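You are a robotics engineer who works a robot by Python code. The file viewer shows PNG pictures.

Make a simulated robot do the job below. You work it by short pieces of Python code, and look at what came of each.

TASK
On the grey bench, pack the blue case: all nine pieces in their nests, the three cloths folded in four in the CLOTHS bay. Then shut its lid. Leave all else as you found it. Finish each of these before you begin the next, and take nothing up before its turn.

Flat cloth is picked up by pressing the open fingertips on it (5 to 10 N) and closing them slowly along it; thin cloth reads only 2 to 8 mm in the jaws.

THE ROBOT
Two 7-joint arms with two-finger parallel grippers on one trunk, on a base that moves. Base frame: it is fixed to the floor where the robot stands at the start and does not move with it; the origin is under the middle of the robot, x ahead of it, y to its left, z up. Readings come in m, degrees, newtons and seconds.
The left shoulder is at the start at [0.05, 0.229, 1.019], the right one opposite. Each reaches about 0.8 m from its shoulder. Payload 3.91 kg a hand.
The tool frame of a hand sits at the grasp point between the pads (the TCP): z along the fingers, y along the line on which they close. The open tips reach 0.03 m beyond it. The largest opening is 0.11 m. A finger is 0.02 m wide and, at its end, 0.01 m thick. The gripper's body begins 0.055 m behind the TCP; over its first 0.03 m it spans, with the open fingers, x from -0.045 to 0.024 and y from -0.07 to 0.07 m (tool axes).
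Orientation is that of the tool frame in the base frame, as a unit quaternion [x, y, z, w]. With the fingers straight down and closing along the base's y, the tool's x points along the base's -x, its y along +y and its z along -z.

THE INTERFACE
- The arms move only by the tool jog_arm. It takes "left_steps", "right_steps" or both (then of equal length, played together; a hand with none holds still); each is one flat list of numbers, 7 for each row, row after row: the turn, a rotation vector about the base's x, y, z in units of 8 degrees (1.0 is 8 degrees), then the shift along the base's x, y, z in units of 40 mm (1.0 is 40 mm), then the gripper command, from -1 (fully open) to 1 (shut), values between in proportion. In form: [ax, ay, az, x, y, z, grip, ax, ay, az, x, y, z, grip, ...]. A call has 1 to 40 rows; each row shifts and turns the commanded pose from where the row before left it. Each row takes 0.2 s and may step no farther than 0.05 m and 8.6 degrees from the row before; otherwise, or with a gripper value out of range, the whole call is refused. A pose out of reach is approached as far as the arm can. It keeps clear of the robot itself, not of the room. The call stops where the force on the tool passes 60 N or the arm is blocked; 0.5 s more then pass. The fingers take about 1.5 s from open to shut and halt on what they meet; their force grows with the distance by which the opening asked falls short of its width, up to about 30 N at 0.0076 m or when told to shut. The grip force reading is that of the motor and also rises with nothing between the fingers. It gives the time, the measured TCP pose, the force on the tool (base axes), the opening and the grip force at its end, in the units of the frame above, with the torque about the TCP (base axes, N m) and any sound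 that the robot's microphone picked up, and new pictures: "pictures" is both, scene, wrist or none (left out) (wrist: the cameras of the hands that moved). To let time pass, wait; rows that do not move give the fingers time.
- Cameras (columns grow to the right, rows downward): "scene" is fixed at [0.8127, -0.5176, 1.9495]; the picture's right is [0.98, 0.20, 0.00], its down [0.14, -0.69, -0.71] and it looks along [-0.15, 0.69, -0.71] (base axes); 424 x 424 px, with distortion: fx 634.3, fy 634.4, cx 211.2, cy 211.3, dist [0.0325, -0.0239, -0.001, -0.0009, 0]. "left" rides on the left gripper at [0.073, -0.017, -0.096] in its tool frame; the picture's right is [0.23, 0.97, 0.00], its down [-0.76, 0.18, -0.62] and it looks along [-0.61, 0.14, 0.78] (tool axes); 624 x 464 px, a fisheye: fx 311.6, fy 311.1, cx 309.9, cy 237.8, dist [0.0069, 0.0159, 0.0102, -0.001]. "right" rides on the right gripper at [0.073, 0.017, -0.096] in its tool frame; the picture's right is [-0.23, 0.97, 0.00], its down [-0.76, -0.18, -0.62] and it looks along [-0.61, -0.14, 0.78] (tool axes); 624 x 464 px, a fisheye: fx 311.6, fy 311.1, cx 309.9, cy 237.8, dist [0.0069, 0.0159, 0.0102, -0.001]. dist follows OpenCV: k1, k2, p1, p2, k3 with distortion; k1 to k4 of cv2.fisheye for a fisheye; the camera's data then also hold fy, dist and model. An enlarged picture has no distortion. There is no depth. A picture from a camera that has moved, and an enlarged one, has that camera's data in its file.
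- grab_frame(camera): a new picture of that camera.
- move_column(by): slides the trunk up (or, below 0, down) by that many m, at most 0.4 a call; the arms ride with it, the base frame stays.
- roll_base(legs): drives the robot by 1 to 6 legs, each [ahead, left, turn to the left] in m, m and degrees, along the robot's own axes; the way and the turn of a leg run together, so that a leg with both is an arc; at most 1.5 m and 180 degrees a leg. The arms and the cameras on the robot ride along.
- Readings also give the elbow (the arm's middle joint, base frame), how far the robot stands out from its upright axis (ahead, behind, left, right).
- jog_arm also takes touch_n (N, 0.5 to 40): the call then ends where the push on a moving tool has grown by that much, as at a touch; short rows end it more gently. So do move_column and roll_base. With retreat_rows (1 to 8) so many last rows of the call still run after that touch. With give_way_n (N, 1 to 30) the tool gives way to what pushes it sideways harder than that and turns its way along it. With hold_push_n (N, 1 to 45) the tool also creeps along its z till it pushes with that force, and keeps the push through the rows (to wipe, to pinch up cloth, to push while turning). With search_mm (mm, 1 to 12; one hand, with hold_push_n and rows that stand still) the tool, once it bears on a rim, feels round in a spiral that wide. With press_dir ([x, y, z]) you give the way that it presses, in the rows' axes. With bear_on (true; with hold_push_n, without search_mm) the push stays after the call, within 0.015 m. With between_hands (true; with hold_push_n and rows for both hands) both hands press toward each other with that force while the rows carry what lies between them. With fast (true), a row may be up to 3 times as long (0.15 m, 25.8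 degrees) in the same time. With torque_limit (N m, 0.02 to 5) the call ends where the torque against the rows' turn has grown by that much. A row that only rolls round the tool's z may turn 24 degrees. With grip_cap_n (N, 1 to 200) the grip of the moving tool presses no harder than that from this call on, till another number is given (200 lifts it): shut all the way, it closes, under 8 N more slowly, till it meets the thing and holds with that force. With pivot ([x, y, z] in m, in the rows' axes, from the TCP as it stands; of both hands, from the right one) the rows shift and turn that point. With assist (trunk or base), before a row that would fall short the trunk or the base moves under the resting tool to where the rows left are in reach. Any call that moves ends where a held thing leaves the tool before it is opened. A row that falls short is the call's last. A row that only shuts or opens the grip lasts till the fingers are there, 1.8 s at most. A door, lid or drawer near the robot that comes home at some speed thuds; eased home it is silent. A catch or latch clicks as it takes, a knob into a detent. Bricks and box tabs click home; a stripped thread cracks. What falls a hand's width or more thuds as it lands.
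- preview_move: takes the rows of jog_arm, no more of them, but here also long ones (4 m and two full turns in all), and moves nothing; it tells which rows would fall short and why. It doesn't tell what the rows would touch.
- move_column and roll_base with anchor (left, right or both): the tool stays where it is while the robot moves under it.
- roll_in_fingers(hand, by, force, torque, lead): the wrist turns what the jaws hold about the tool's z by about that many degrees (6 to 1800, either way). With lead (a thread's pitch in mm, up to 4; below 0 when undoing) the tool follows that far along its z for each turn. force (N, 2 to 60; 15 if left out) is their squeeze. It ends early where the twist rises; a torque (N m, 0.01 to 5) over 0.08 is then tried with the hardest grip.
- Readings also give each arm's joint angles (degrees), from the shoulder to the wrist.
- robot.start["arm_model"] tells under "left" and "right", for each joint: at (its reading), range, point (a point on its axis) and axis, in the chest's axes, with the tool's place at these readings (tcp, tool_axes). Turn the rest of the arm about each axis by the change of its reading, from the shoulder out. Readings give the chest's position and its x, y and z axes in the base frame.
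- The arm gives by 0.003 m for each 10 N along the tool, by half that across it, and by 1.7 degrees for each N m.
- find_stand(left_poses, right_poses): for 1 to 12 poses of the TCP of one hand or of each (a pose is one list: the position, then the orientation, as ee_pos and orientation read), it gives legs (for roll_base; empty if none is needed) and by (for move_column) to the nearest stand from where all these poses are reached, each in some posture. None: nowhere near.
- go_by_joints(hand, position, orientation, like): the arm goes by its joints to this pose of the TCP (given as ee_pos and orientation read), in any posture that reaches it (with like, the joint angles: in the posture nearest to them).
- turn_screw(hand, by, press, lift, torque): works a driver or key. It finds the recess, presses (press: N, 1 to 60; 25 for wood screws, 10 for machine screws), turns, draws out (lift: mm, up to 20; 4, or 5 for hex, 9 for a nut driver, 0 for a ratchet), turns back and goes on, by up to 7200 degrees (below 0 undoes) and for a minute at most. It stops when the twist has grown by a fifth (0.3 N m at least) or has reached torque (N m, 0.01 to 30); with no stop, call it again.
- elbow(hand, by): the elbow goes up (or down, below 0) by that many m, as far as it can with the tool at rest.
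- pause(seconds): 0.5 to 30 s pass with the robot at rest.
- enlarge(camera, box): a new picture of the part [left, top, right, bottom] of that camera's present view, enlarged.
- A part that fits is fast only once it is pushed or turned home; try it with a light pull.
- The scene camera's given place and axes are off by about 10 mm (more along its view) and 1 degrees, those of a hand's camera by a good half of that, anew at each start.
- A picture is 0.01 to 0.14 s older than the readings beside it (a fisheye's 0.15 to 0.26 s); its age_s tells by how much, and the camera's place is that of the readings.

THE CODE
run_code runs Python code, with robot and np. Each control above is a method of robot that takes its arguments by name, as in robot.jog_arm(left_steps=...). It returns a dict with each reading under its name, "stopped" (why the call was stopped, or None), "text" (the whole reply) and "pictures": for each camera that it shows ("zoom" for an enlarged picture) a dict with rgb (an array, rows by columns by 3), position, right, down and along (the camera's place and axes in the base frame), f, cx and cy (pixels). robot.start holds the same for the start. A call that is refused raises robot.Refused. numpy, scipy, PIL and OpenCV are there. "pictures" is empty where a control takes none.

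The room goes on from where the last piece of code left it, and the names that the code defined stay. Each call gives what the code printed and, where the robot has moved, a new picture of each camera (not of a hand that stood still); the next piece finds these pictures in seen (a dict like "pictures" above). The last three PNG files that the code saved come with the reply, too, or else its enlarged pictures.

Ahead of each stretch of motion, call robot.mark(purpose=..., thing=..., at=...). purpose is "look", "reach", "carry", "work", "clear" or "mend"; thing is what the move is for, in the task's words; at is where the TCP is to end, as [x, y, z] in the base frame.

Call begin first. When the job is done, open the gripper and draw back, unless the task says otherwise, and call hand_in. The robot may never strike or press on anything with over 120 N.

Request:
begin()

```text
The code runs in /workdir/runs/start0.
time: 0.0
left_ee_pos: [0.3709, 0.3672, 1.1575]
left_orientation: [0.001, 1.0, 0.003, 0.001]
left_ft_force: [0.0, 0.0, 0.0]
left_ft_torque: [0.0, 0.0, 0.0]
left_finger_gap: 0.11
left_grasp_force: 0.2
left_joint angles: [-8.7, 134.6, 32.4, 84.2, 134.3, -108.5, 18.4]
left_elbow: [0.1009, 0.4421, 1.239]
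right_ee_pos: [0.4161, 0.0565, 1.1218]
right_orientation: [0.004, 1.0, 0.002, 0.002]
right_ft_force: [0.0, 0.0, 0.0]
right_ft_torque: [0.0, 0.0, 0.0]
right_finger_gap: 0.11
right_grasp_force: 0.1
right_joint angles: [142.2, -4.7, -113.9, 59.9, -32.7, 97.2, -122.8]
right_elbow: [0.245, -0.1851, 1.2571]
trunk travel left (down, up): [-0.239, 0.264]
robot x, y, heading: [0.0014, 0.0032, -0.1]
stands out: [0.46, 0.3, 0.51, 0.3]
chest position: [0.0, -0.0, 1.0187]
chest axes: [[1.0, 0.0, 0.0], [0.0, 1.0, 0.0], [0.0, 0.0, 1.0]]
at 0 s; pictures: scene, right, left
```

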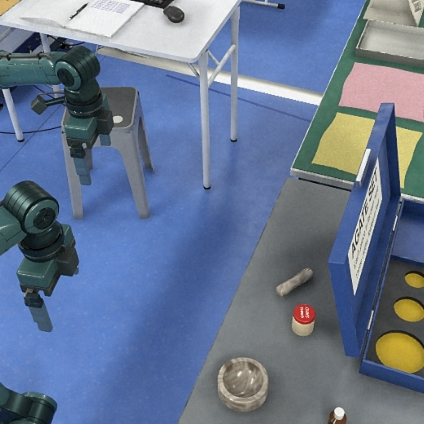

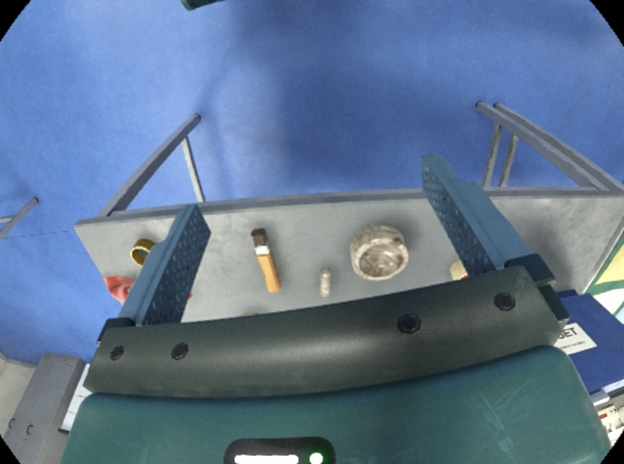

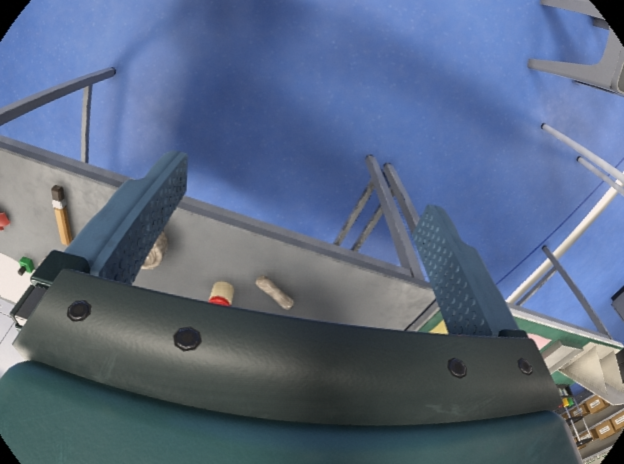

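```python
import json
print(robot.start.keys())
for k,v in robot.start.items():
    if k not in('pictures','text'): print(k, v)
for k,v in robot.start['pictures'].items():
    print(k,{a:(b if a!='rgb' else b.shape) for a,b in v.items()})
print([m for m in dir(robot) if not m.startswith('_')])
r=robot.enlarge(camera='scene',box=[212,0,424,212])
print(r['text'])
r=robot.enlarge(camera='scene',box=[212,212,424,424])
print({a:(b if a!='rgb' else b.shape) for a,b in r['pictures']['zoom'].items()})
```

```text
dict_keys(['stopped', 'text', 'time', 'left_ee_pos', 'left_orientation', 'left_ft_force', 'left_ft_torque', 'left_finger_gap', 'left_grasp_force', 'left_joint angles', 'left_elbow', 'right_ee_pos', 'right_orientation', 'right_ft_force', 'right_ft_torque', 'right_finger_gap', 'right_grasp_force', 'right_joint angles', 'right_elbow', 'trunk travel left (down, up)', 'robot x, y, heading', 'stands out', 'chest position', 'chest axes', 'pictures', 'arm_model'])
stopped None
time 0.0
left_ee_pos [0.3709, 0.3672, 1.1575]
left_orientation [0.001, 1.0, 0.003, 0.001]
left_ft_force [0.0, 0.0, 0.0]
left_ft_torque [0.0, 0.0, 0.0]
left_finger_gap 0.11
left_grasp_force 0.2
left_joint angles [-8.7, 134.6, 32.4, 84.2, 134.3, -108.5, 18.4]
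left_elbow [0.1009, 0.4421, 1.239]
right_ee_pos [0.4161, 0.0565, 1.1218]
right_orientation [0.004, 1.0, 0.002, 0.002]
right_ft_force [0.0, 0.0, 0.0]
right_ft_torque [0.0, 0.0, 0.0]
right_finger_gap 0.11
right_grasp_force 0.1
right_joint angles [142.2, -4.7, -113.9, 59.9, -32.7, 97.2, -122.8]
right_elbow [0.245, -0.1851, 1.2571]
trunk travel left (down, up) [-0.239, 0.264]
robot x, y, heading [0.0014, 0.0032, -0.1]
stands out [0.46, 0.3, 0.51, 0.3]
chest position [0.0, -0.0, 1.0187]
chest axes [[1.0, 0.0, 0.0], [0.0, 1.0, 0.0], [0.0, 0.0, 1.0]]
arm_model {'left': {'at': [-8.68, 134.63, 32.37, 84.22, 134.28, -108.54, 18.4], 'range': [[-66.0, 170.0], [-23.0, 147.0], [-147.0, 147.0], [2.0, 144.0], [-164.0, 164.0], [-115.0, 115.0], [-172.0, 172.0]], 'point': [[0.05, 0.1646, 0.0], [0.05, 0.229, 0.0], [0.0599, 0.2952, 0.0646], [0.1007, 0.4421, 0.2203], [0.1873, 0.428, 0.2641], [0.3706, 0.3663, 0.329], [0.3707, 0.3666, 0.274]], 'axis': [[0.0, -1.0, 0.0], [0.9885, 0.0, -0.1509], [-0.106, -0.7117, -0.6945], [0.4385, 0.5933, -0.675], [-0.8986, 0.3025, -0.3179], [-0.3173, -0.9483, -0.0055], [-0.0016, -0.0052, 1.0]], 'slides': [False, False, False, False, False, False, False], 'tcp': [0.3709, 0.3673, 0.139], 'tool_axes': [[-1.0, 0.0017, -0.0016], [0.0017, 1.0, 0.0052], [0.0016, 0.0052, -1.0]]}, 'right': {'at': [142.18, -4.71, -113.86, 59.94, -32.66, 97.16, -122.8], 'range': [[-66.0, 170.0], [-23.0, 147.0], [-147.0, 147.0], [2.0, 144.0], [-164.0, 164.0], [-115.0, 115.0], [-172.0, 172.0]], 'point': [[0.05, -0.1646, 0.0], [0.05, -0.229, 0.0], [0.1068, -0.2214, 0.0732], [0.2449, -0.1853, 0.2379], [0.3049, -0.1134, 0.2669], [0.4156, 0.056, 0.2931], [0.4158, 0.0561, 0.2381]], 'axis': [[0.0, -1.0, 0.0], [0.7899, 0.0, -0.6132], [0.6111, 0.0821, 0.7873], [-0.7428, 0.4032, 0.5345], [0.5429, 0.83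, 0.1283], [-0.8368, 0.5475, -0.0007], [0.0027, 0.0028, -1.0]], 'slides': [False, False, False, False, False, False, False], 'tcp': [0.4161, 0.0565, 0.1031], 'tool_axes': [[-1.0, 0.0068, -0.0026], [0.0068, 1.0, 0.0028], [0.0027, 0.0028, -1.0]]}}
scene {'position': array([ 0.8127, -0.5176,  1.9495]), 'right': array([0.9788, 0.2048, 0.    ]), 'down': array([ 0.1446, -0.6909, -0.7084]), 'along': array([-0.1451,  0.6933, -0.7058]), 'f': 634.3, 'cx': 211.2, 'cy': 211.3, 'fy': 634.4, 'dist': array([ 0.0325, -0.0239, -0.001 , -0.0009,  0.    ]), 'model': 'radial', 'age_s': 0.081, 'rgb': (424, 424, 3)}
right {'position': array([0.3432, 0.0745, 1.217 ]), 'right': array([0.2331, 0.9725, 0.0034]), 'down': array([ 0.7591, -0.1842,  0.6243]), 'along': array([ 0.6077, -0.143 , -0.7811]), 'f': 311.6, 'cx': 309.9, 'cy': 237.8, 'fy': 311.1, 'dist': array([ 0.0069,  0.0159,  0.0102, -0.001 ]), 'model': 'fisheye', 'age_s': 0.204, 'rgb': (464, 624, 3)}
left {'position': array([0.2983, 0.3497, 1.2528]), 'right': array([-0.2261,  0.9741,  0.005 ]), 'down': array([0.761 , 0.1735, 0.6252]), 'along': array([ 0.608 ,  0.1452, -0.7805]), 'f': 311.6, 'cx': 309.9, 'cy': 237.8, 'fy': 311.1, 'dist': array([ 0.0069,  0.0159,  0.0102, -0.001 ]), 'model': 'fisheye', 'age_s': 0.228, 'rgb': (464, 624, 3)}
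['Refused', 'start']
2.01 times; it has an f, cx and cy of its own
{'position': array([ 0.8127, -0.5176,  1.9495]), 'right': array([0.9788, 0.2048, 0.    ]), 'down': array([ 0.1446, -0.6909, -0.7084]), 'along': array([-0.1451,  0.6933, -0.7058]), 'f': 1271.8, 'cx': -1.7, 'cy': -1.5, 'age_s': 0.081, 'rgb': (424, 424, 3)}
at 0 s; pictures: 002_zoom.png, 003_zoom.png
```

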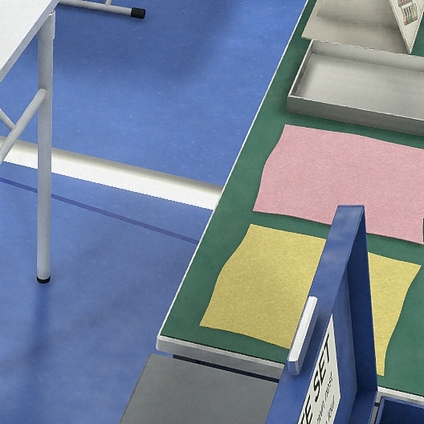

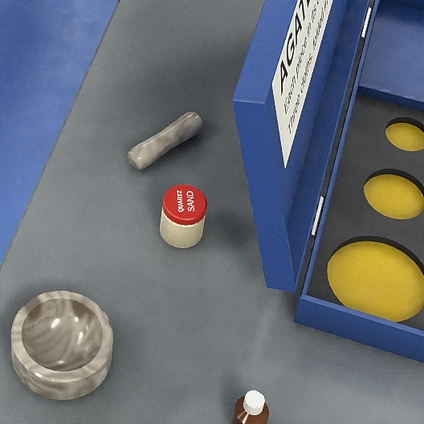

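```python
import cv2, numpy as np
from PIL import Image
from scipy.spatial.transform import Rotation as Rot
np.set_printoptions(precision=4,suppress=True,linewidth=160)
def camR(c): return np.array([c['right'],c['down'],c['along']],float)
def camK(c): return np.array([[c['f'],0,c['cx']],[0,c.get('fy',c['f']),c['cy']],[0,0,1.]])
def ray(c,uv):
    uv=np.array(uv,float).reshape(-1,1,2)
    m=c.get('model')
    if m=='fisheye':
        x=(uv[:,0,0]-c['cx'])/c['f']; y=(uv[:,0,1]-c['cy'])/c['fy']
        rd=np.hypot(x,y); th=rd.copy(); k=c['dist']
        for _ in range(20):
            f=th*(1+k[0]*th**2+k[1]*th**4+k[2]*th**6+k[3]*th**8)-rd
            df=1+3*k[0]*th**2+5*k[1]*th**4+7*k[2]*th**6+9*k[3]*th**8
            th-=f/df
        s=np.sin(th)/np.maximum(rd,1e-9)
        d=np.stack([x*s,y*s,np.cos(th)],1)
    else:
        p=cv2.undistortPoints(uv,camK(c),np.array(c.get('dist',np.zeros(5)),float)).reshape(-1,2)
        d=np.c_[p,np.ones(len(p))]
    d=d@camR(c); d/=np.linalg.norm(d,axis=1)[:,None]
    return d
def proj(c,P):
    P=np.array(P,float).reshape(-1,3)
    q=(P-np.array(c['position']))@camR(c).T
    if c.get('model')=='fisheye':
        r=np.hypot(q[:,0],q[:,1]); th=np.arctan2(r,q[:,2]); k=c['dist']
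        rd=th*(1+k[0]*th**2+k[1]*th**4+k[2]*th**6+k[3]*th**8)
        s=rd/np.maximum(r,1e-9)
        return np.stack([c['cx']+c['f']*q[:,0]*s,c['cy']+c['fy']*q[:,1]*s],1)
    z=np.where(q[:,2]>1e-3,q[:,2],1e-3)
    x=q[:,0]/z;y=q[:,1]/z
    k=np.array(c.get('dist',np.zeros(5)),float); r2=np.minimum(x*x+y*y,1.0)
    rad=1+k[0]*r2+k[1]*r2**2+k[4]*r2**3
    xd=x*rad+2*k[2]*x*y+k[3]*(r2+2*x*x); yd=y*rad+k[2]*(r2+2*y*y)+2*k[3]*x*y
    return np.stack([c['cx']+c['f']*xd,c['cy']+c.get('fy',c['f'])*yd],1)
def onz(c,uv,z):
    d=ray(c,uv); p=np.array(c['position'],float)
    t=(z-p[2])/d[:,2]
    r=p+d*t[:,None]
    return r[0] if len(r)==1 else r
def tri(*obs):
    A=np.zeros((3,3));b=np.zeros(3);L=[]
    for c,uv in obs:
        d=ray(c,uv)[0];p=np.array(c['position'],float)
        M=np.eye(3)-np.outer(d,d);A+=M;b+=M@p;L.append((M,p))
    X=np.linalg.solve(A,b)
    return X,[round(float(np.linalg.norm(M@(X-p))),4) for M,p in L]
def save(name,a,s=1):
    a=np.ascontiguousarray(a)
    if s!=1: a=cv2.resize(a,None,fx=s,fy=s,interpolation=cv2.INTER_CUBIC)
    Image.fromarray(a).save(name)
S0=robot.start['pictures']
sc,rc,lc=S0['scene'],S0['right'],S0['left']
print('mortar',tri((sc,(243,377)),(rc,(380,258))))
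print('pestle',tri((sc,(294,282)),(lc,(275,293))))
print('jar',tri((sc,(304,314)),(lc,(221,301))))
print('brush',tri((rc,(259,233)),(lc,(57,189))))
save('a.png',rc['rgb'],2);save('b.png',lc['rgb'],2);save('c.png',sc['rgb'],2)
```

```text
mortar (array([0.7331, 0.1245, 0.8262]), [0.0168, 0.0168])
pestle (array([0.8072, 0.3987, 0.8193]), [0.0084, 0.0084])
jar (array([0.835 , 0.2902, 0.8474]), [0.0126, 0.0126])
brush (array([ 0.6212, -0.0747,  0.8244]), [0.0012, 0.0012])
at 0 s; pictures: a.png, b.png, c.png
```

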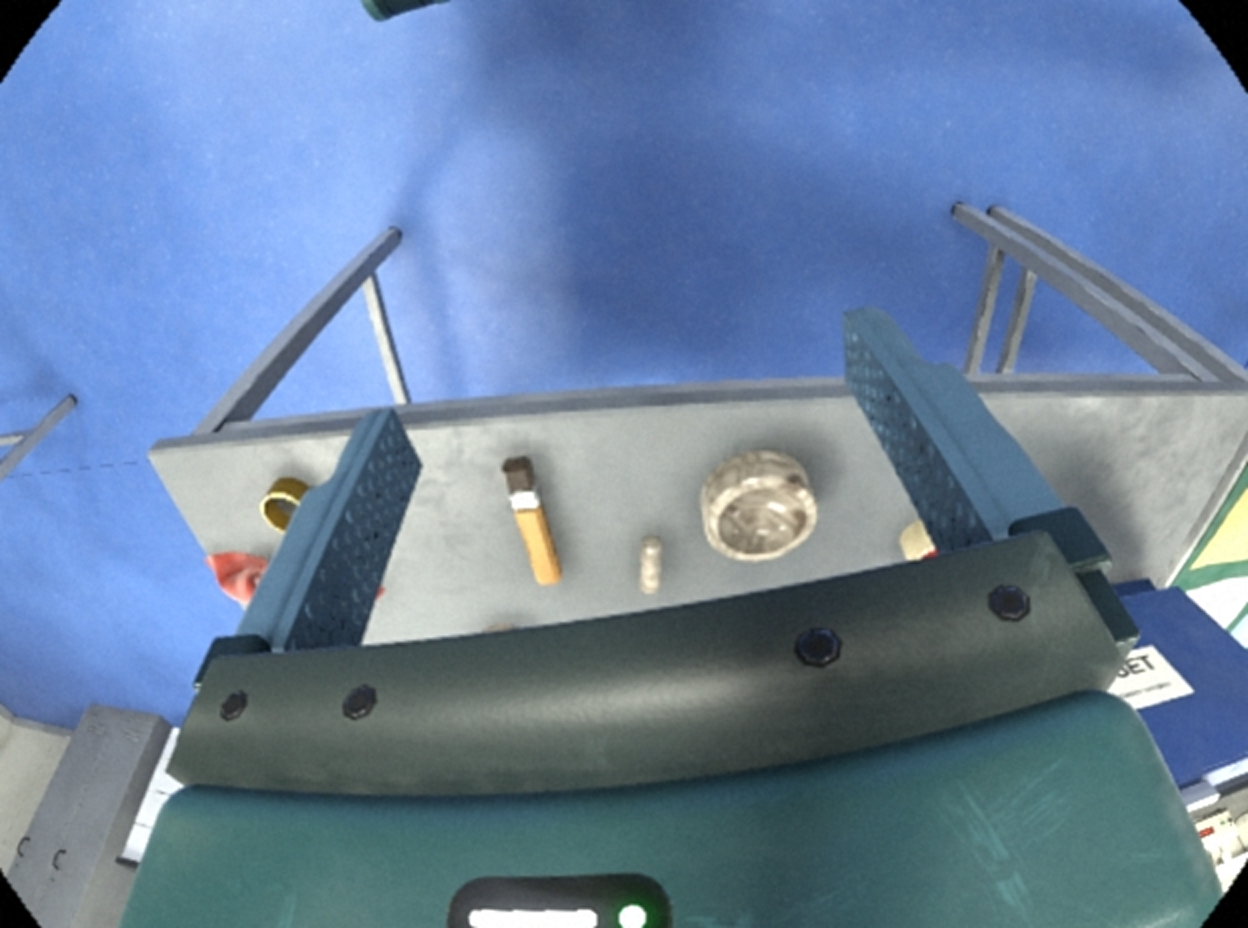

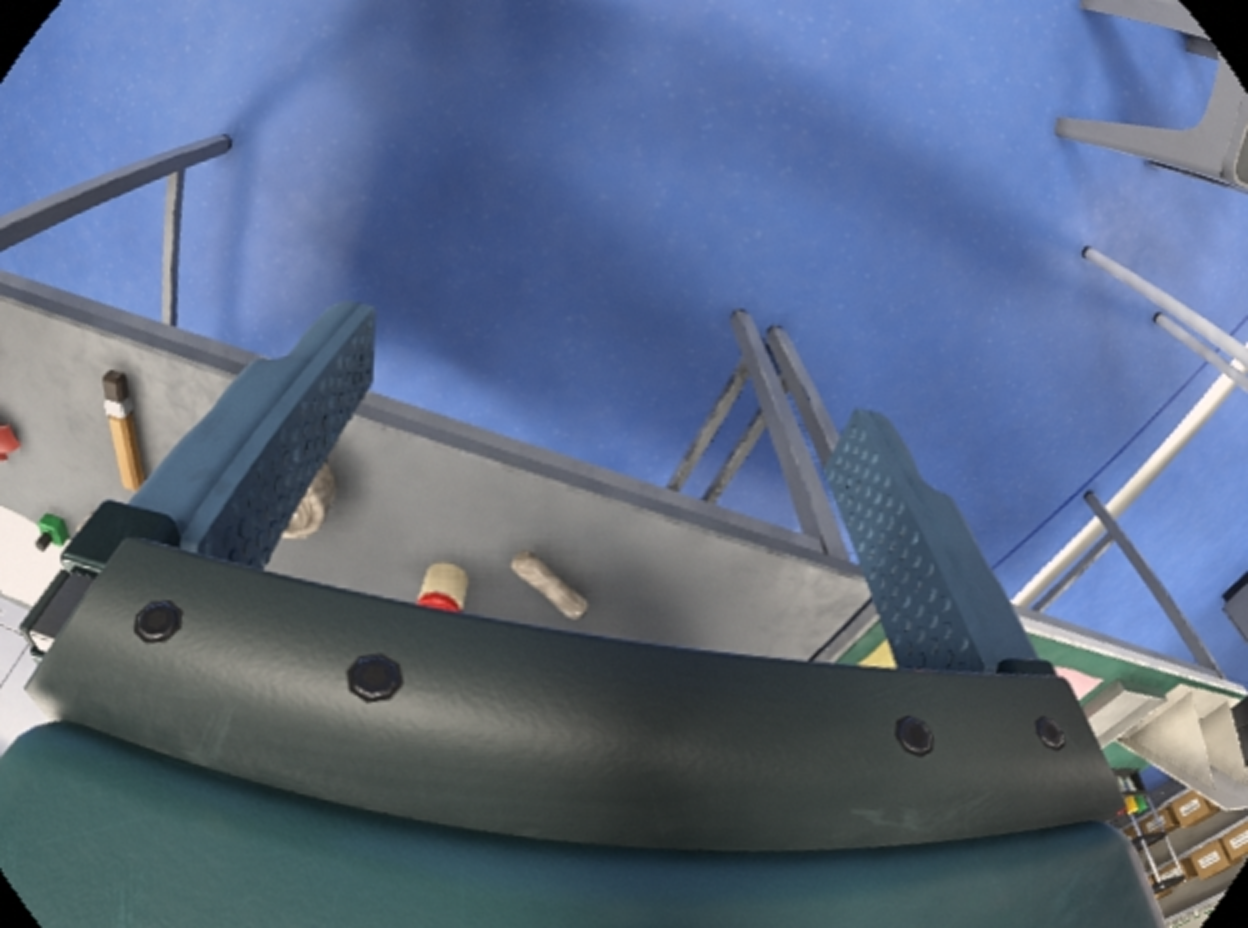

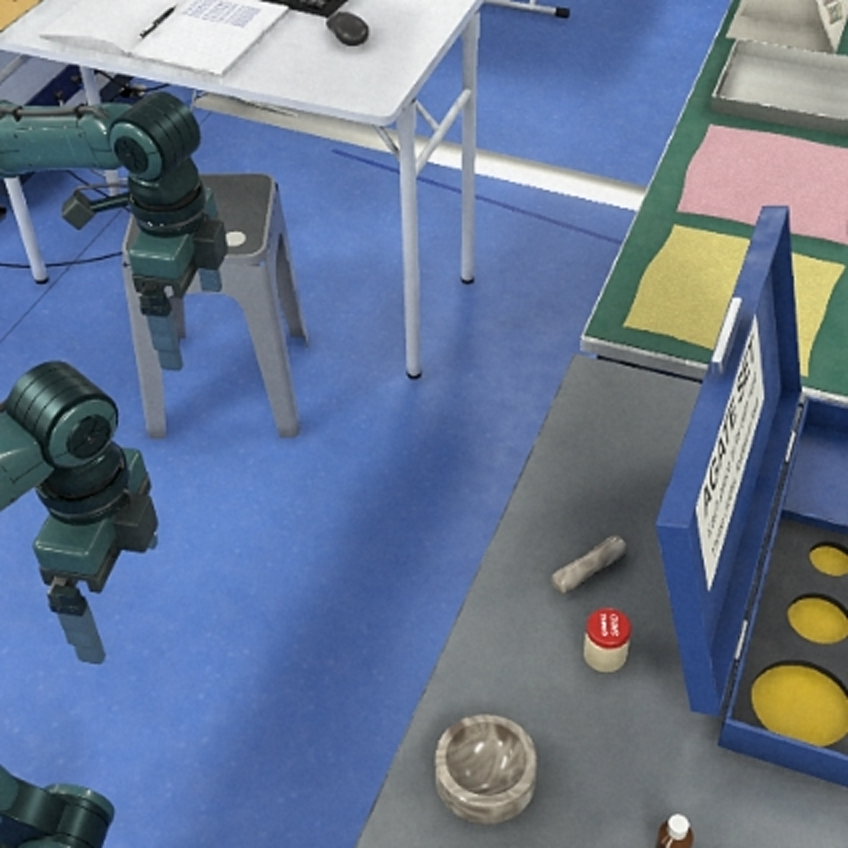

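```python
def ortho(c,z,x0,x1,y0,y1,res=0.002,grid=0.1):
    # image: up = +x, left = +y
    xs=np.arange(x1,x0,-res); ys=np.arange(y1,y0,-res)
    X,Y=np.meshgrid(xs,ys,indexing='ij')
    P=np.stack([X.ravel(),Y.ravel(),np.full(X.size,z)],1)
    uv=proj(c,P).astype(np.float32)
    im=cv2.remap(c['rgb'],uv[:,0].reshape(X.shape),uv[:,1].reshape(X.shape),cv2.INTER_CUBIC)
    im=np.ascontiguousarray(im)
    if grid:
        ov=im.copy()
        for x in np.arange(np.ceil(x0/grid)*grid,x1,grid):
            r=int(round((x1-x)/res)); cv2.line(ov,(0,r),(im.shape[1],r),(255,255,0),1); cv2.putText(im,'%.2f'%x,(2,r-2),0,0.4,(255,0,0),1);cv2.putText(ov,'%.2f'%x,(2,r-2),0,0.4,(255,0,0),1)
        for y in np.arange(np.ceil(y0/grid)*grid,y1,grid):
            q=int(round((y1-y)/res)); cv2.line(ov,(q,0),(q,im.shape[0]),(255,255,0),1); cv2.putText(im,'%.2f'%y,(q+2,12),0,0.4,(255,0,0),1);cv2.putText(ov,'%.2f'%y,(q+2,12),0,0.4,(255,0,0),1)
        im=cv2.addWeighted(im,0.7,ov,0.3,0)
    return im
print('corner',tri((sc,(288,177)),(rc,(623,196))),tri((sc,(288,177)),(lc,(435,290))))
print('legs',onz(rc,[(198,116),(479,105),(497,106)],0),onz(lc,[(114,71),(370,156),(387,164)],0))
for z in(0.80,):
    print(onz(rc,[(75,226),(300,205),(623,196)],z),onz(sc,[(288,177),(179,423)],z))
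save('a.png',ortho(sc,0.8,0.3,1.6,-0.2,1.8))
save('b.png',ortho(rc,0.8,0.3,1.3,-0.9,1.0))
r=robot.enlarge(camera='scene',box=[310,150,424,290]); save('c.png',np.rot90(r['pictures']['zoom']['rgb'],-1),2)
```

```text
corner (array([0.7579, 0.7917, 0.763 ]), [0.0228, 0.0228]) (array([0.7519, 0.7711, 0.7959]), [0.0113, 0.0113])
legs [[ 0.5609 -0.4442  0.    ]
 [ 0.759   0.7136  0.    ]
 [ 0.7721  0.8049  0.    ]] [[ 0.5736 -0.4341  0.    ]
 [ 0.7672  0.7356  0.    ]
 [ 0.7843  0.8235  0.    ]]
[[ 0.5261 -0.4556  0.8   ]
 [ 0.5991 -0.0015  0.8   ]
 [ 0.7155  0.6969  0.8   ]] [[0.7534 0.7832 0.8   ]
 [0.634  0.0354 0.8   ]]
at 0 s; pictures: a.png, b.png, c.png
```

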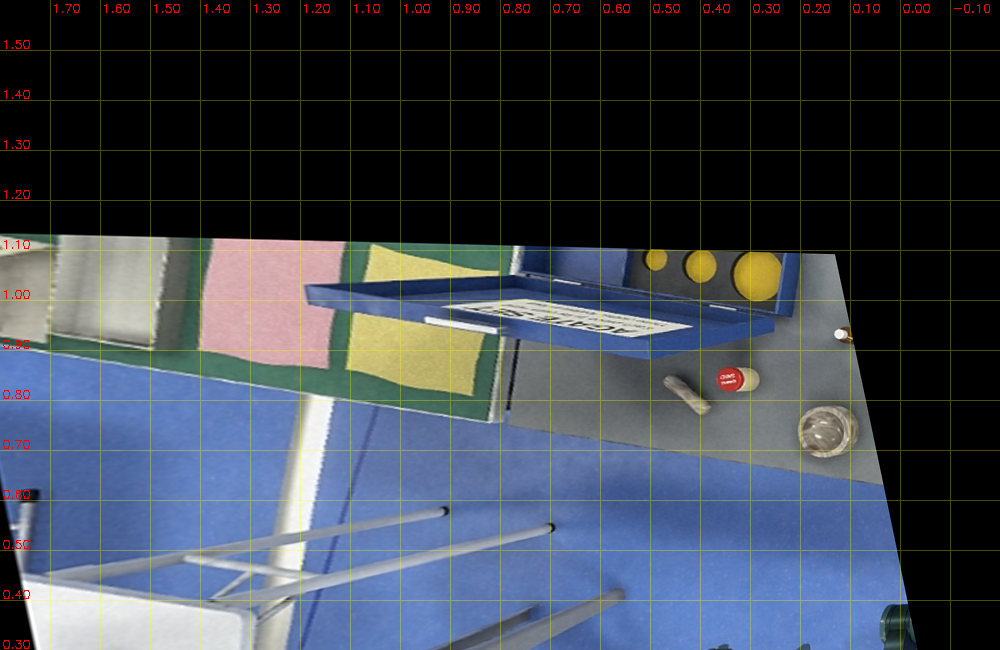

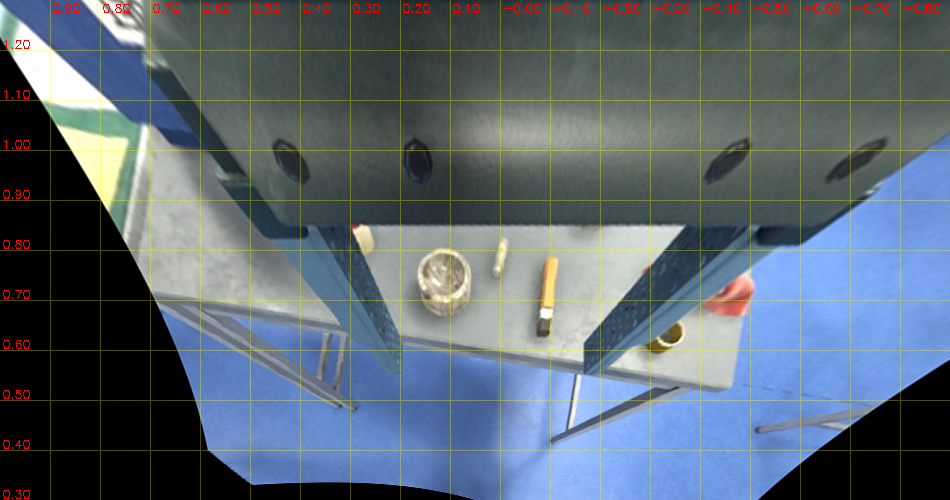

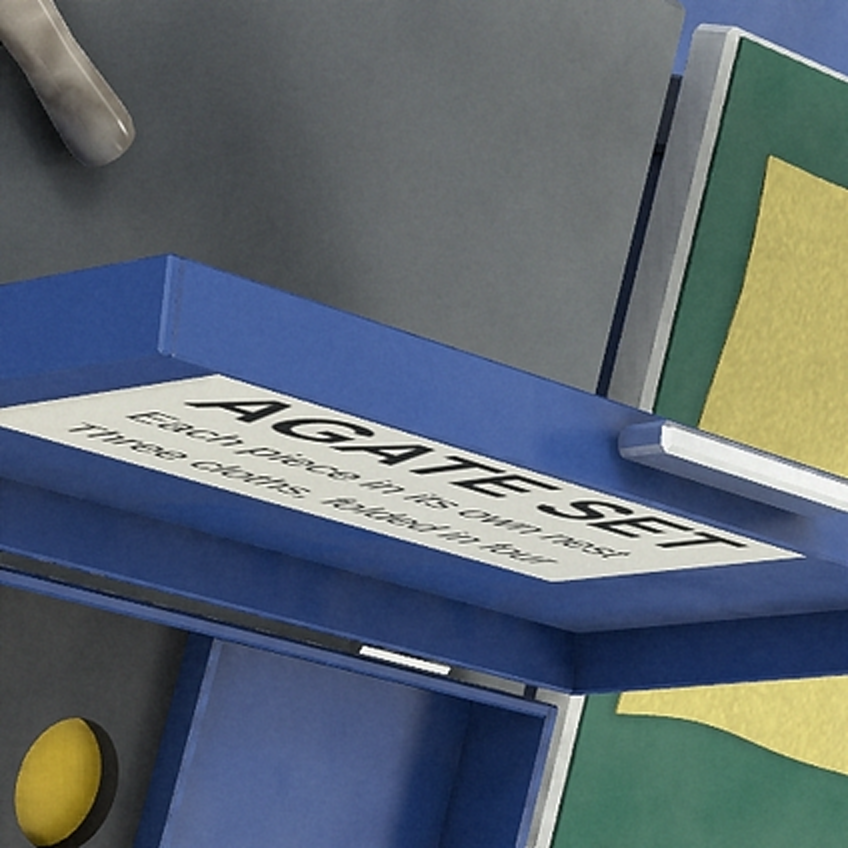

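```python
ST={}
LOG=[]
def upd(r):
    for k,v in r.items():
        if k not in('pictures','text','arm_model'): ST[k]=v
    return r
upd(robot.start)
def pos(h): return np.array(ST[h+'_ee_pos'],float)
def ori(h): return Rot.from_quat(ST[h+'_orientation'])
GR={'left':-1.0,'right':-1.0}
def g_of(w): return float(np.clip(1-2*w/0.11,-1,1))
DOWN=Rot.from_quat([0,1,0,0])
def O(yaw=0,tilt=0,roll=0):
    # fingers down; yaw about vertical; tilt>0 swings the fingertips toward the hand's heading; roll>0 swings them to its left
    return Rot.from_euler('z',yaw,degrees=True)*Rot.from_euler('y',-tilt,degrees=True)*Rot.from_euler('x',roll,degrees=True)*DOWN
def seg(p0,R0,g0,p1,R1,g1,v=0.04,w=7.5,n=None):
    rv=(R1*R0.inv()).as_rotvec()
    if n is None: n=int(max(1,np.ceil(np.linalg.norm(p1-p0)/v-1e-6),np.ceil(np.degrees(np.linalg.norm(rv))/w-1e-6)))
    return [(p0+(p1-p0)*i/n,Rot.from_rotvec(rv*i/n)*R0,g1) for i in range(1,n+1)]
def poses(h,wps,start=None):
    p,R,g=(pos(h),ori(h),GR[h]) if start is None else start
    out=[(p,R,g)]
    for w in wps:
        p1=np.array(w.get('p',p),float) if 'd' not in w else p+np.array(w['d'],float)
        R1=w.get('R',R); g1=g_of(w['w']) if 'w' in w else w.get('g',g)
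        out+=seg(p,R,g,p1,R1,g1,w.get('v',0.04),w.get('wv',7.5),w.get('n'))
        p,R,g=p1,R1,g1
    return out
def rows_of(ps):
    rows=[]
    for a,b in zip(ps[:-1],ps[1:]):
        rows.append(list(np.degrees((b[1]*a[1].inv()).as_rotvec())/8)+list((b[0]-a[0])/0.04)+[b[2]])
    return rows
def brief(r,hs=('left','right')):
    print('t',r.get('time'),'stopped:',r.get('stopped'))
    for h in hs:
        if h+'_ee_pos' in r:
            print(' ',h,'p',r[h+'_ee_pos'],'q',r[h+'_orientation'],'F',r[h+'_ft_force'],'T',r[h+'_ft_torque'],'gap',r[h+'_finger_gap'],'gf',r[h+'_grasp_force'],'\n     j',r[h+'_joint angles'],'elb',r[h+'_elbow'])
    known=('time','left_','right_','trunk travel','robot x','stands out','chest')
    for l in r['text'].split('\n'):
        if l.strip() and not l.startswith(known): print('  |',l)
def flat(rows): return [float(x) for r in rows for x in r]
def go(left=None,right=None,quiet=False,**kw):
    R={}
    if left is not None: R['left']=rows_of(poses('left',left))
    if right is not None: R['right']=rows_of(poses('right',right))
    n=max(len(v) for v in R.values())
    for h in R:
        R[h]+= [[0]*6+[R[h][-1][6]]]*(n-len(R[h]))
    for i in range(0,n,40):
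        a={h+'_steps':flat(R[h][i:i+40]) for h in R}
        r=upd(robot.jog_arm(**a,**kw))
        for h in R: GR[h]=R[h][min(i+39,n-1)][6]
        if r['stopped']: break
    if not quiet: brief(r,tuple(R))
    return r
def prev(left=None,right=None):
    R={}
    if left is not None: R['left']=rows_of(poses('left',left))
    if right is not None: R['right']=rows_of(poses('right',right))
    n=max(len(v) for v in R.values())
    for h in R: R[h]+= [[0]*6+[R[h][-1][6]]]*(n-len(R[h]))
    r=robot.preview_move(**{h+'_steps':flat(R[h][:40]) for h in R}); print(n,'rows:',r['text']); return r
def col(by,**kw):
    r=upd(robot.move_column(by=by,**kw)); print('column',r['stopped'],r['chest position'],r['trunk travel left (down, up)']); return r
robot.mark(purpose='look',thing='blue case and the nine pieces on the grey bench',at=[0.6,-0.08,1.42])
col(0.24)
L=[dict(p=[0.58,0.5,1.48],R=O(10,30))];Rr=[dict(p=[0.6,-0.08,1.44],R=O(0,28))]
prev(L,Rr)
```

```text
column None [-0.0, 0.0001, 1.2583] [-0.479, 0.024]
7 rows: left hand would fall short: row 6, 7 (row 6: joint 2 at its end (1 is at the shoulder); short by 0.017 m and 2.0 degrees; no clear posture reaches the last pose from here; it does with the base 0.071 m ahead and 0.071 to the left; it does with the tool turned by [22.0, -18.0, 11.0] degrees about the base axes; with assist the robot looks for a place from which the rows are in reach)
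at 4 s; pictures: scene, right, left
```

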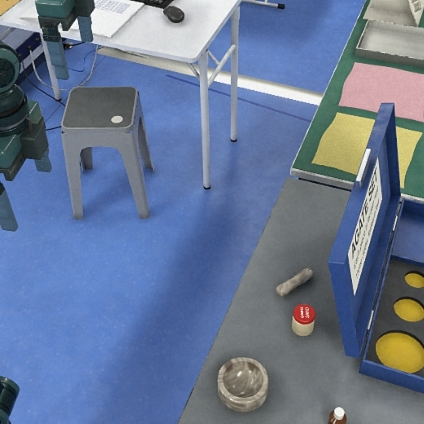

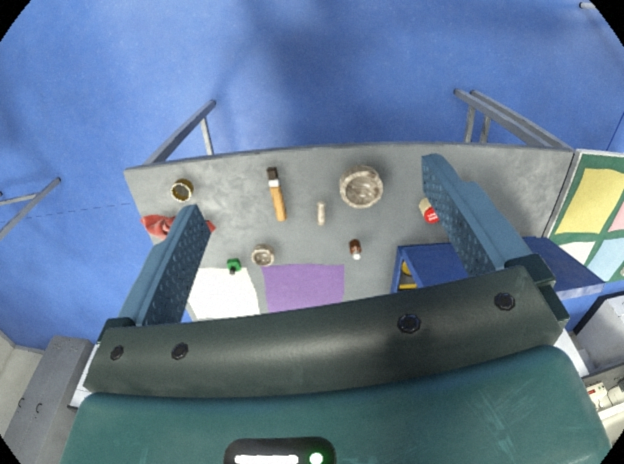

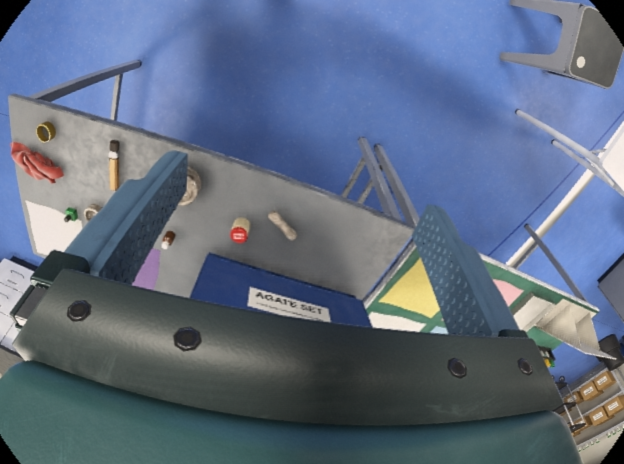

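```python
S1=dict(seen)
r=go(right=[dict(p=[0.64,-0.12,1.42],R=O(0,30))])
c=robot.grab_frame(camera='right')['pictures']['right']; S2=c
save('a.png',c['rgb'],2)
save('b.png',ortho(c,0.8,0.4,1.9,-0.9,1.3))
```

```text
t 5.7 stopped: None
  right p [0.6394, -0.1193, 1.4204] q [0.001, 0.966, -0.002, 0.258] F [-0.1, 0.0, 0.0] T [0.01, 0.0, 0.0] gap 0.11 gf 0.1 
     j [130.4, 0.6, -122.0, 26.7, -57.0, 86.1, -158.1] elb [0.293, -0.215, 1.4522]
  | right joints allow a turn about the tool's z of: [330.0, -10.0]
at 6 s; pictures: scene, right, a.png, b.png
```

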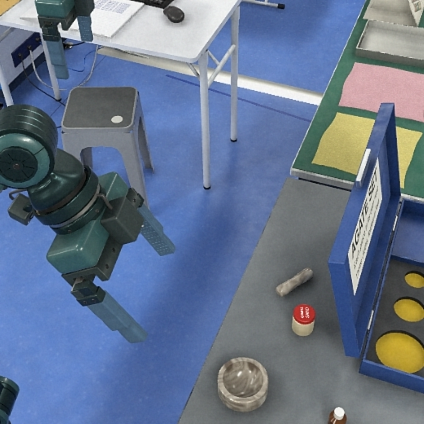

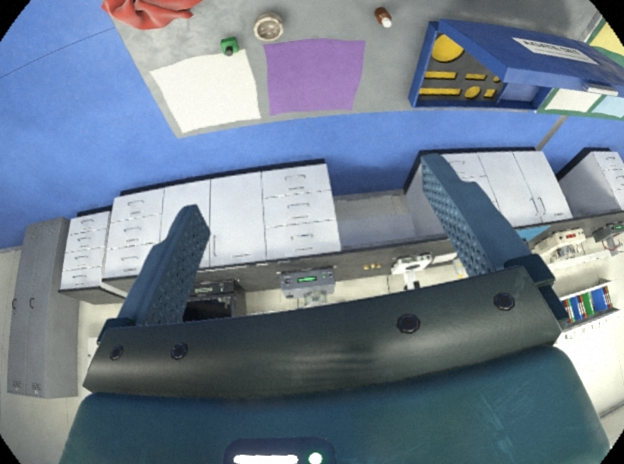

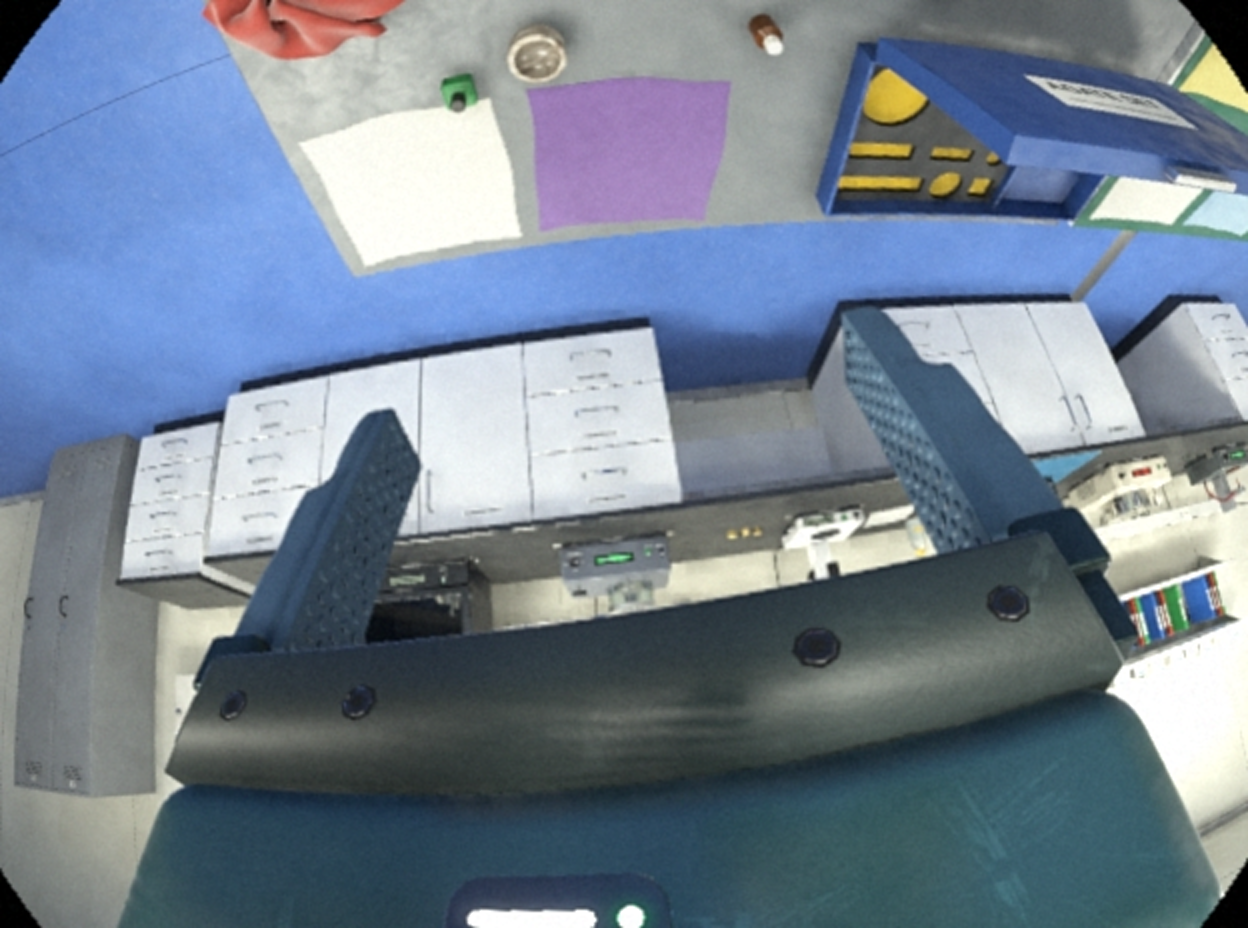

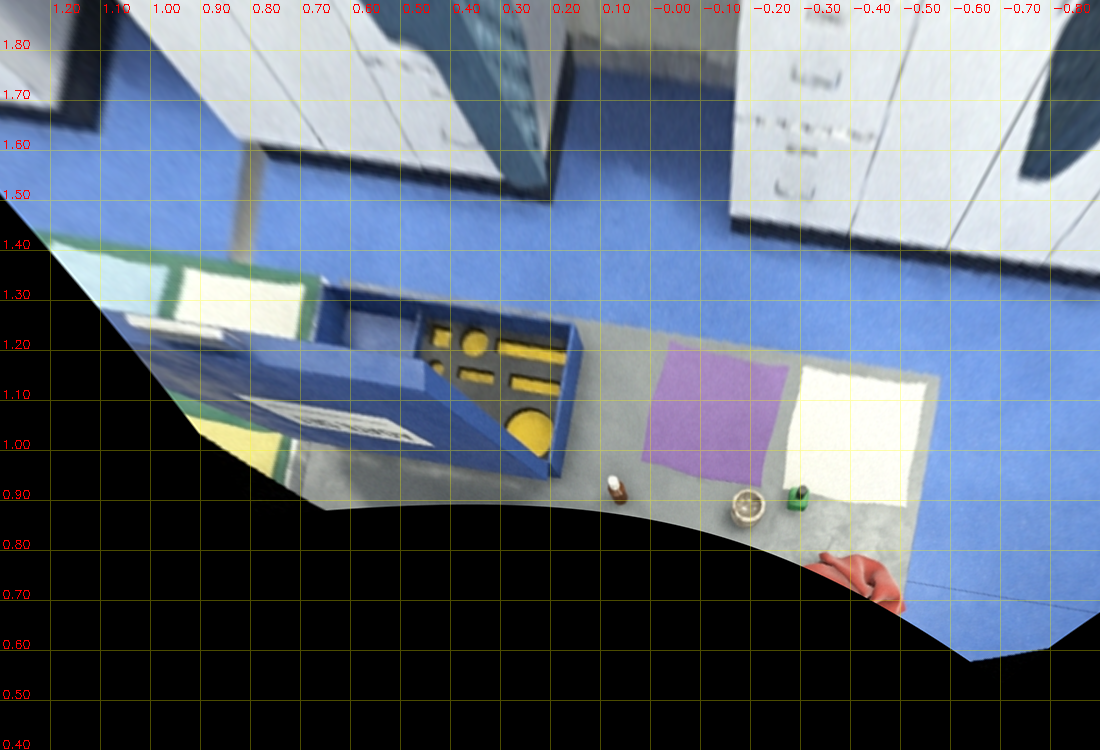

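```python
def zoom(cam,box,name=None,s=1):
    z=robot.enlarge(camera=cam,box=[int(b) for b in box])['pictures']['zoom']
    if name: save(name,z['rgb'],s)
    return z
Z1=zoom('right',[400,10,560,130],'a.png',2)
Z2=zoom('right',[90,0,300,140],'b.png',2)
Z3=zoom('left',[0,90,130,240],'c.png',2)
print({a:(b if a!='rgb' else b.shape) for a,b in Z1.items()})
```

```text
{'position': array([ 0.5286, -0.1011,  1.4668]), 'right': array([0.1989, 0.9738, 0.1103]), 'down': array([ 0.3495, -0.1757,  0.9204]), 'along': array([ 0.9156, -0.1445, -0.3753]), 'f': 645.5, 'cx': -200.0, 'cy': 807.4, 'age_s': 0.205, 'rgb': (624, 624, 3)}
at 6 s; pictures: a.png, b.png, c.png
```

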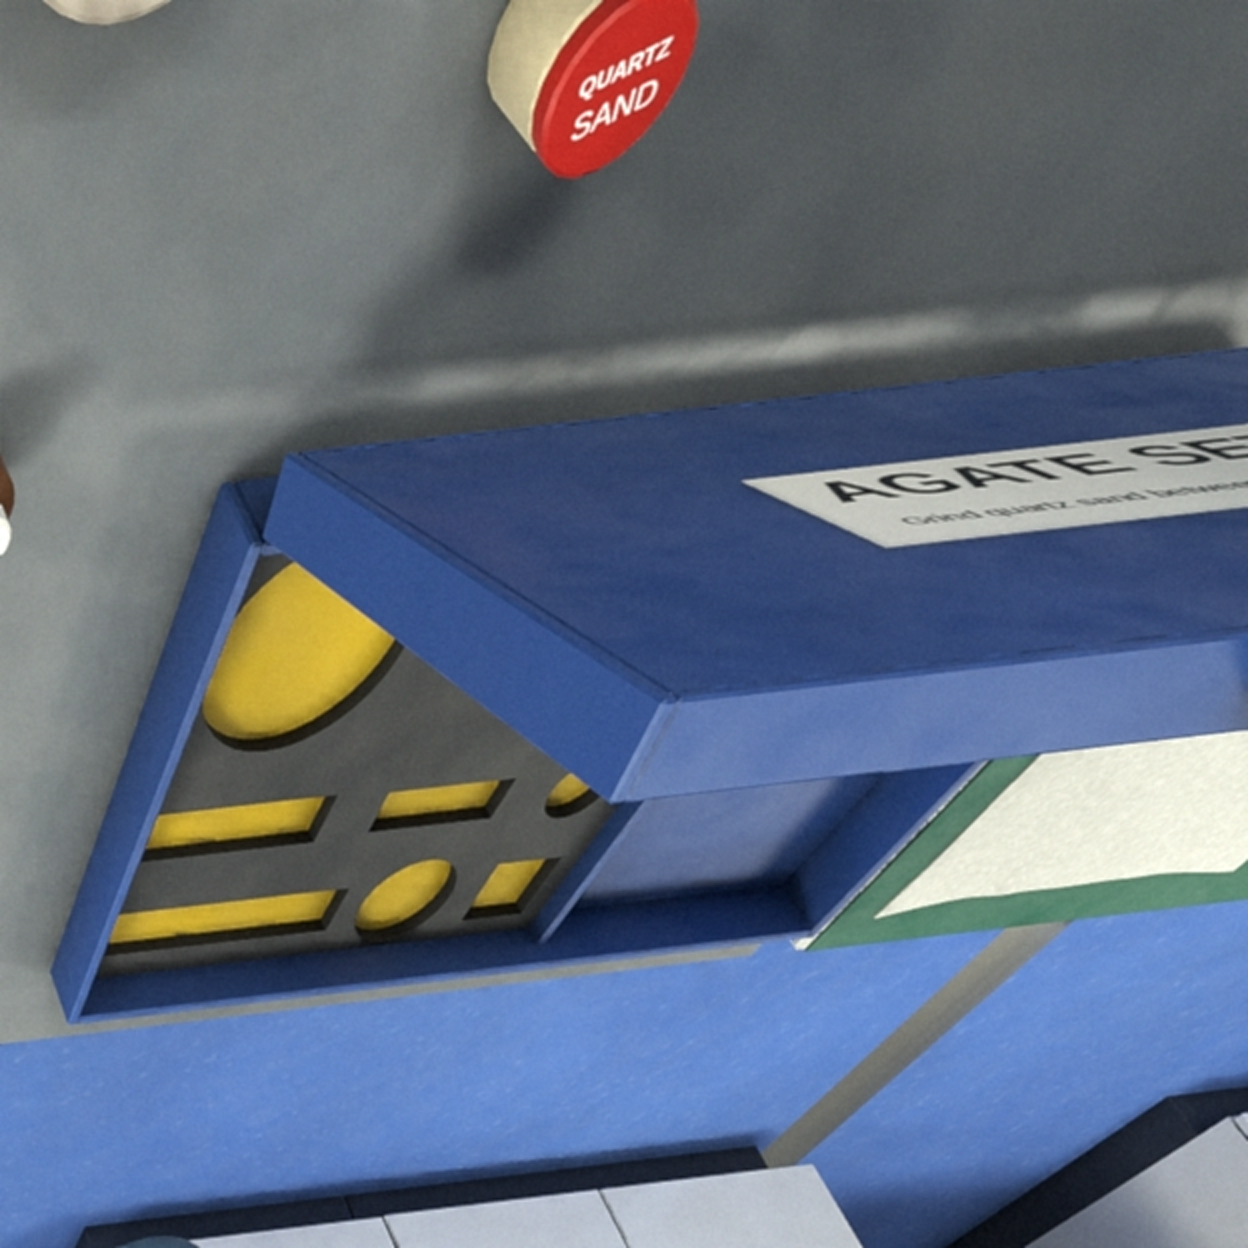

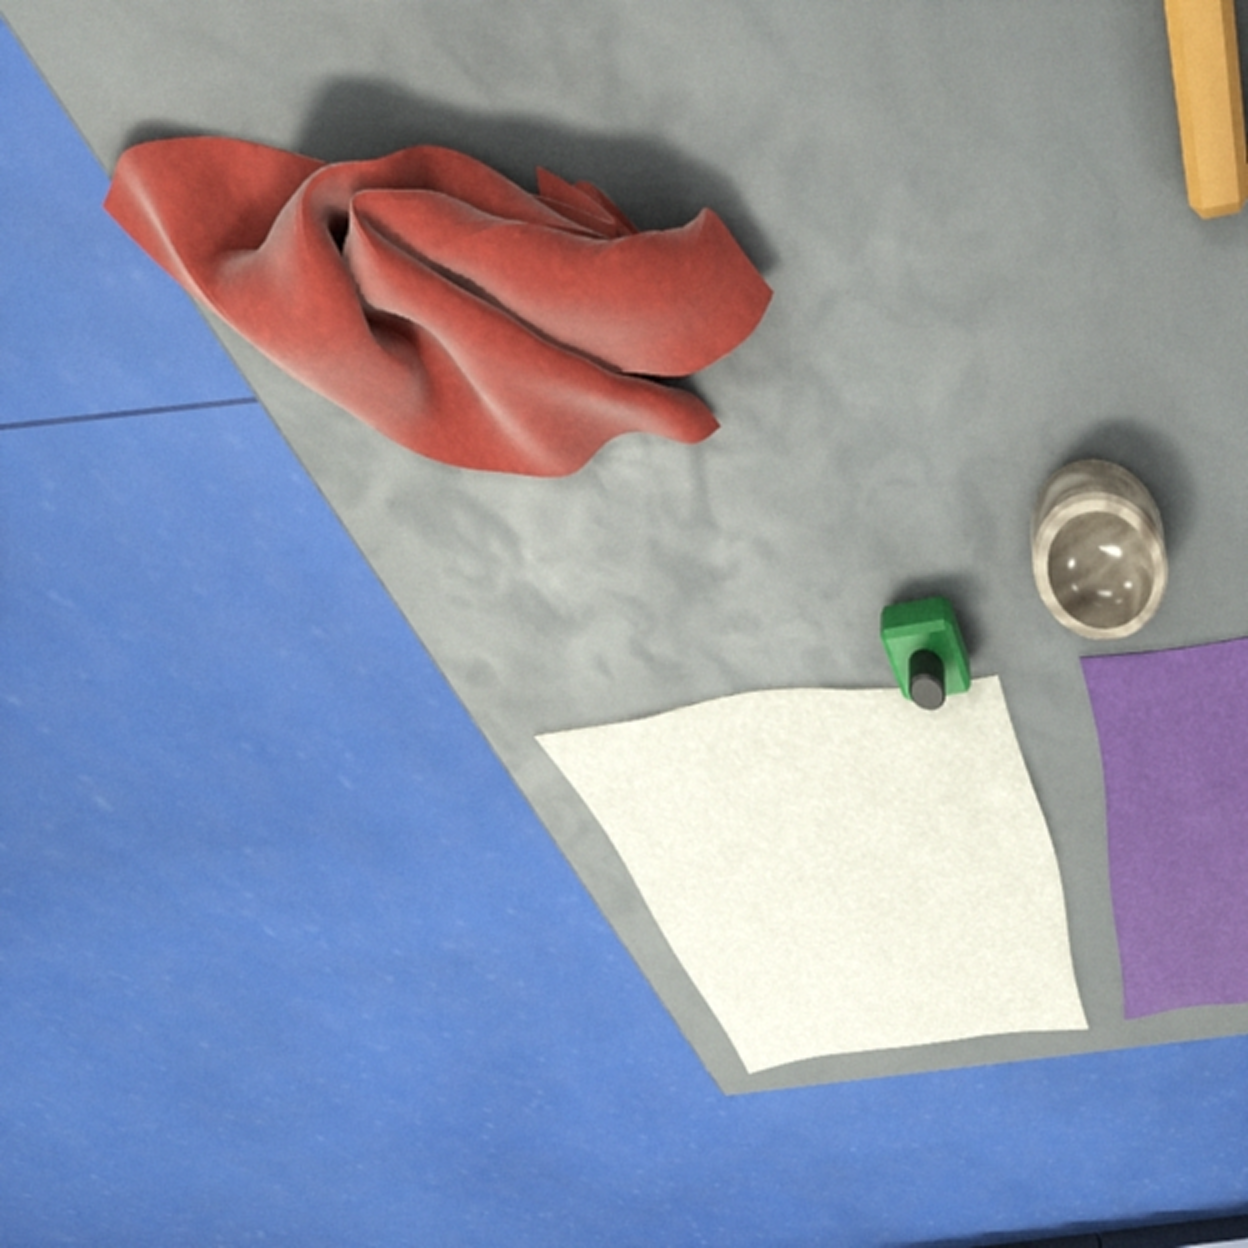

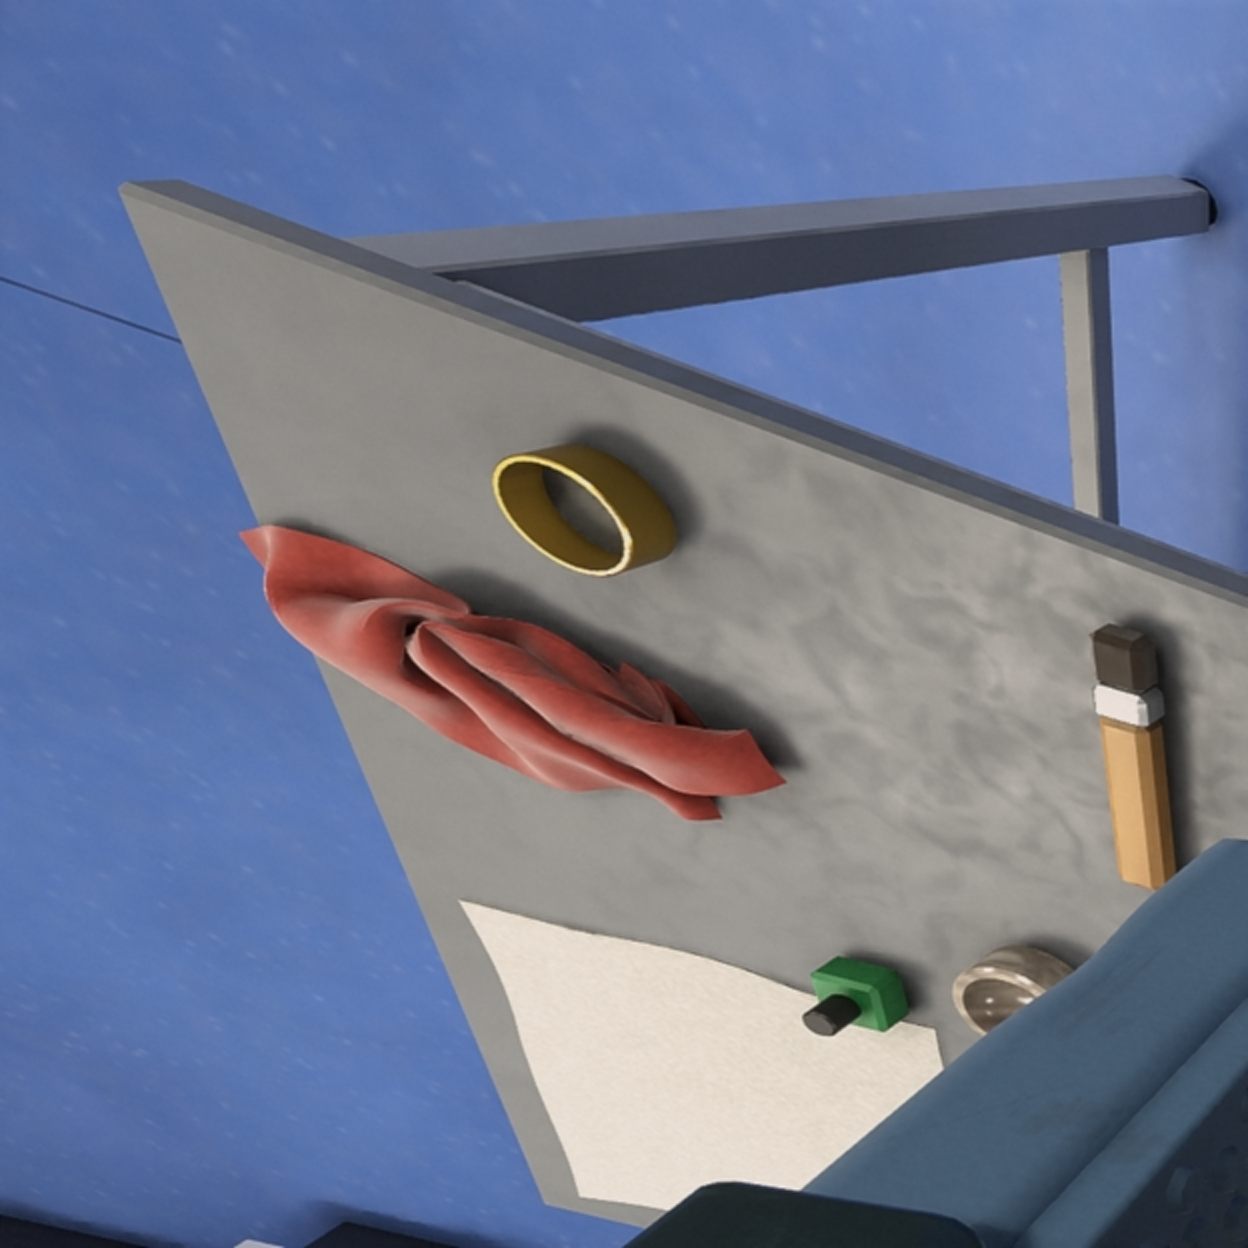

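```python
Z4=zoom('right',[100,0,205,35],'a.png',2)
Z5=zoom('right',[500,30,624,150],'b.png',2)
Z6=zoom('left',[5,135,70,190],'c.png',2)
print(Z4['f'],Z5['f'],Z6['f'])
```

```text
1046.2 344.1 1210.3
at 6 s; pictures: a.png, b.png, c.png
```

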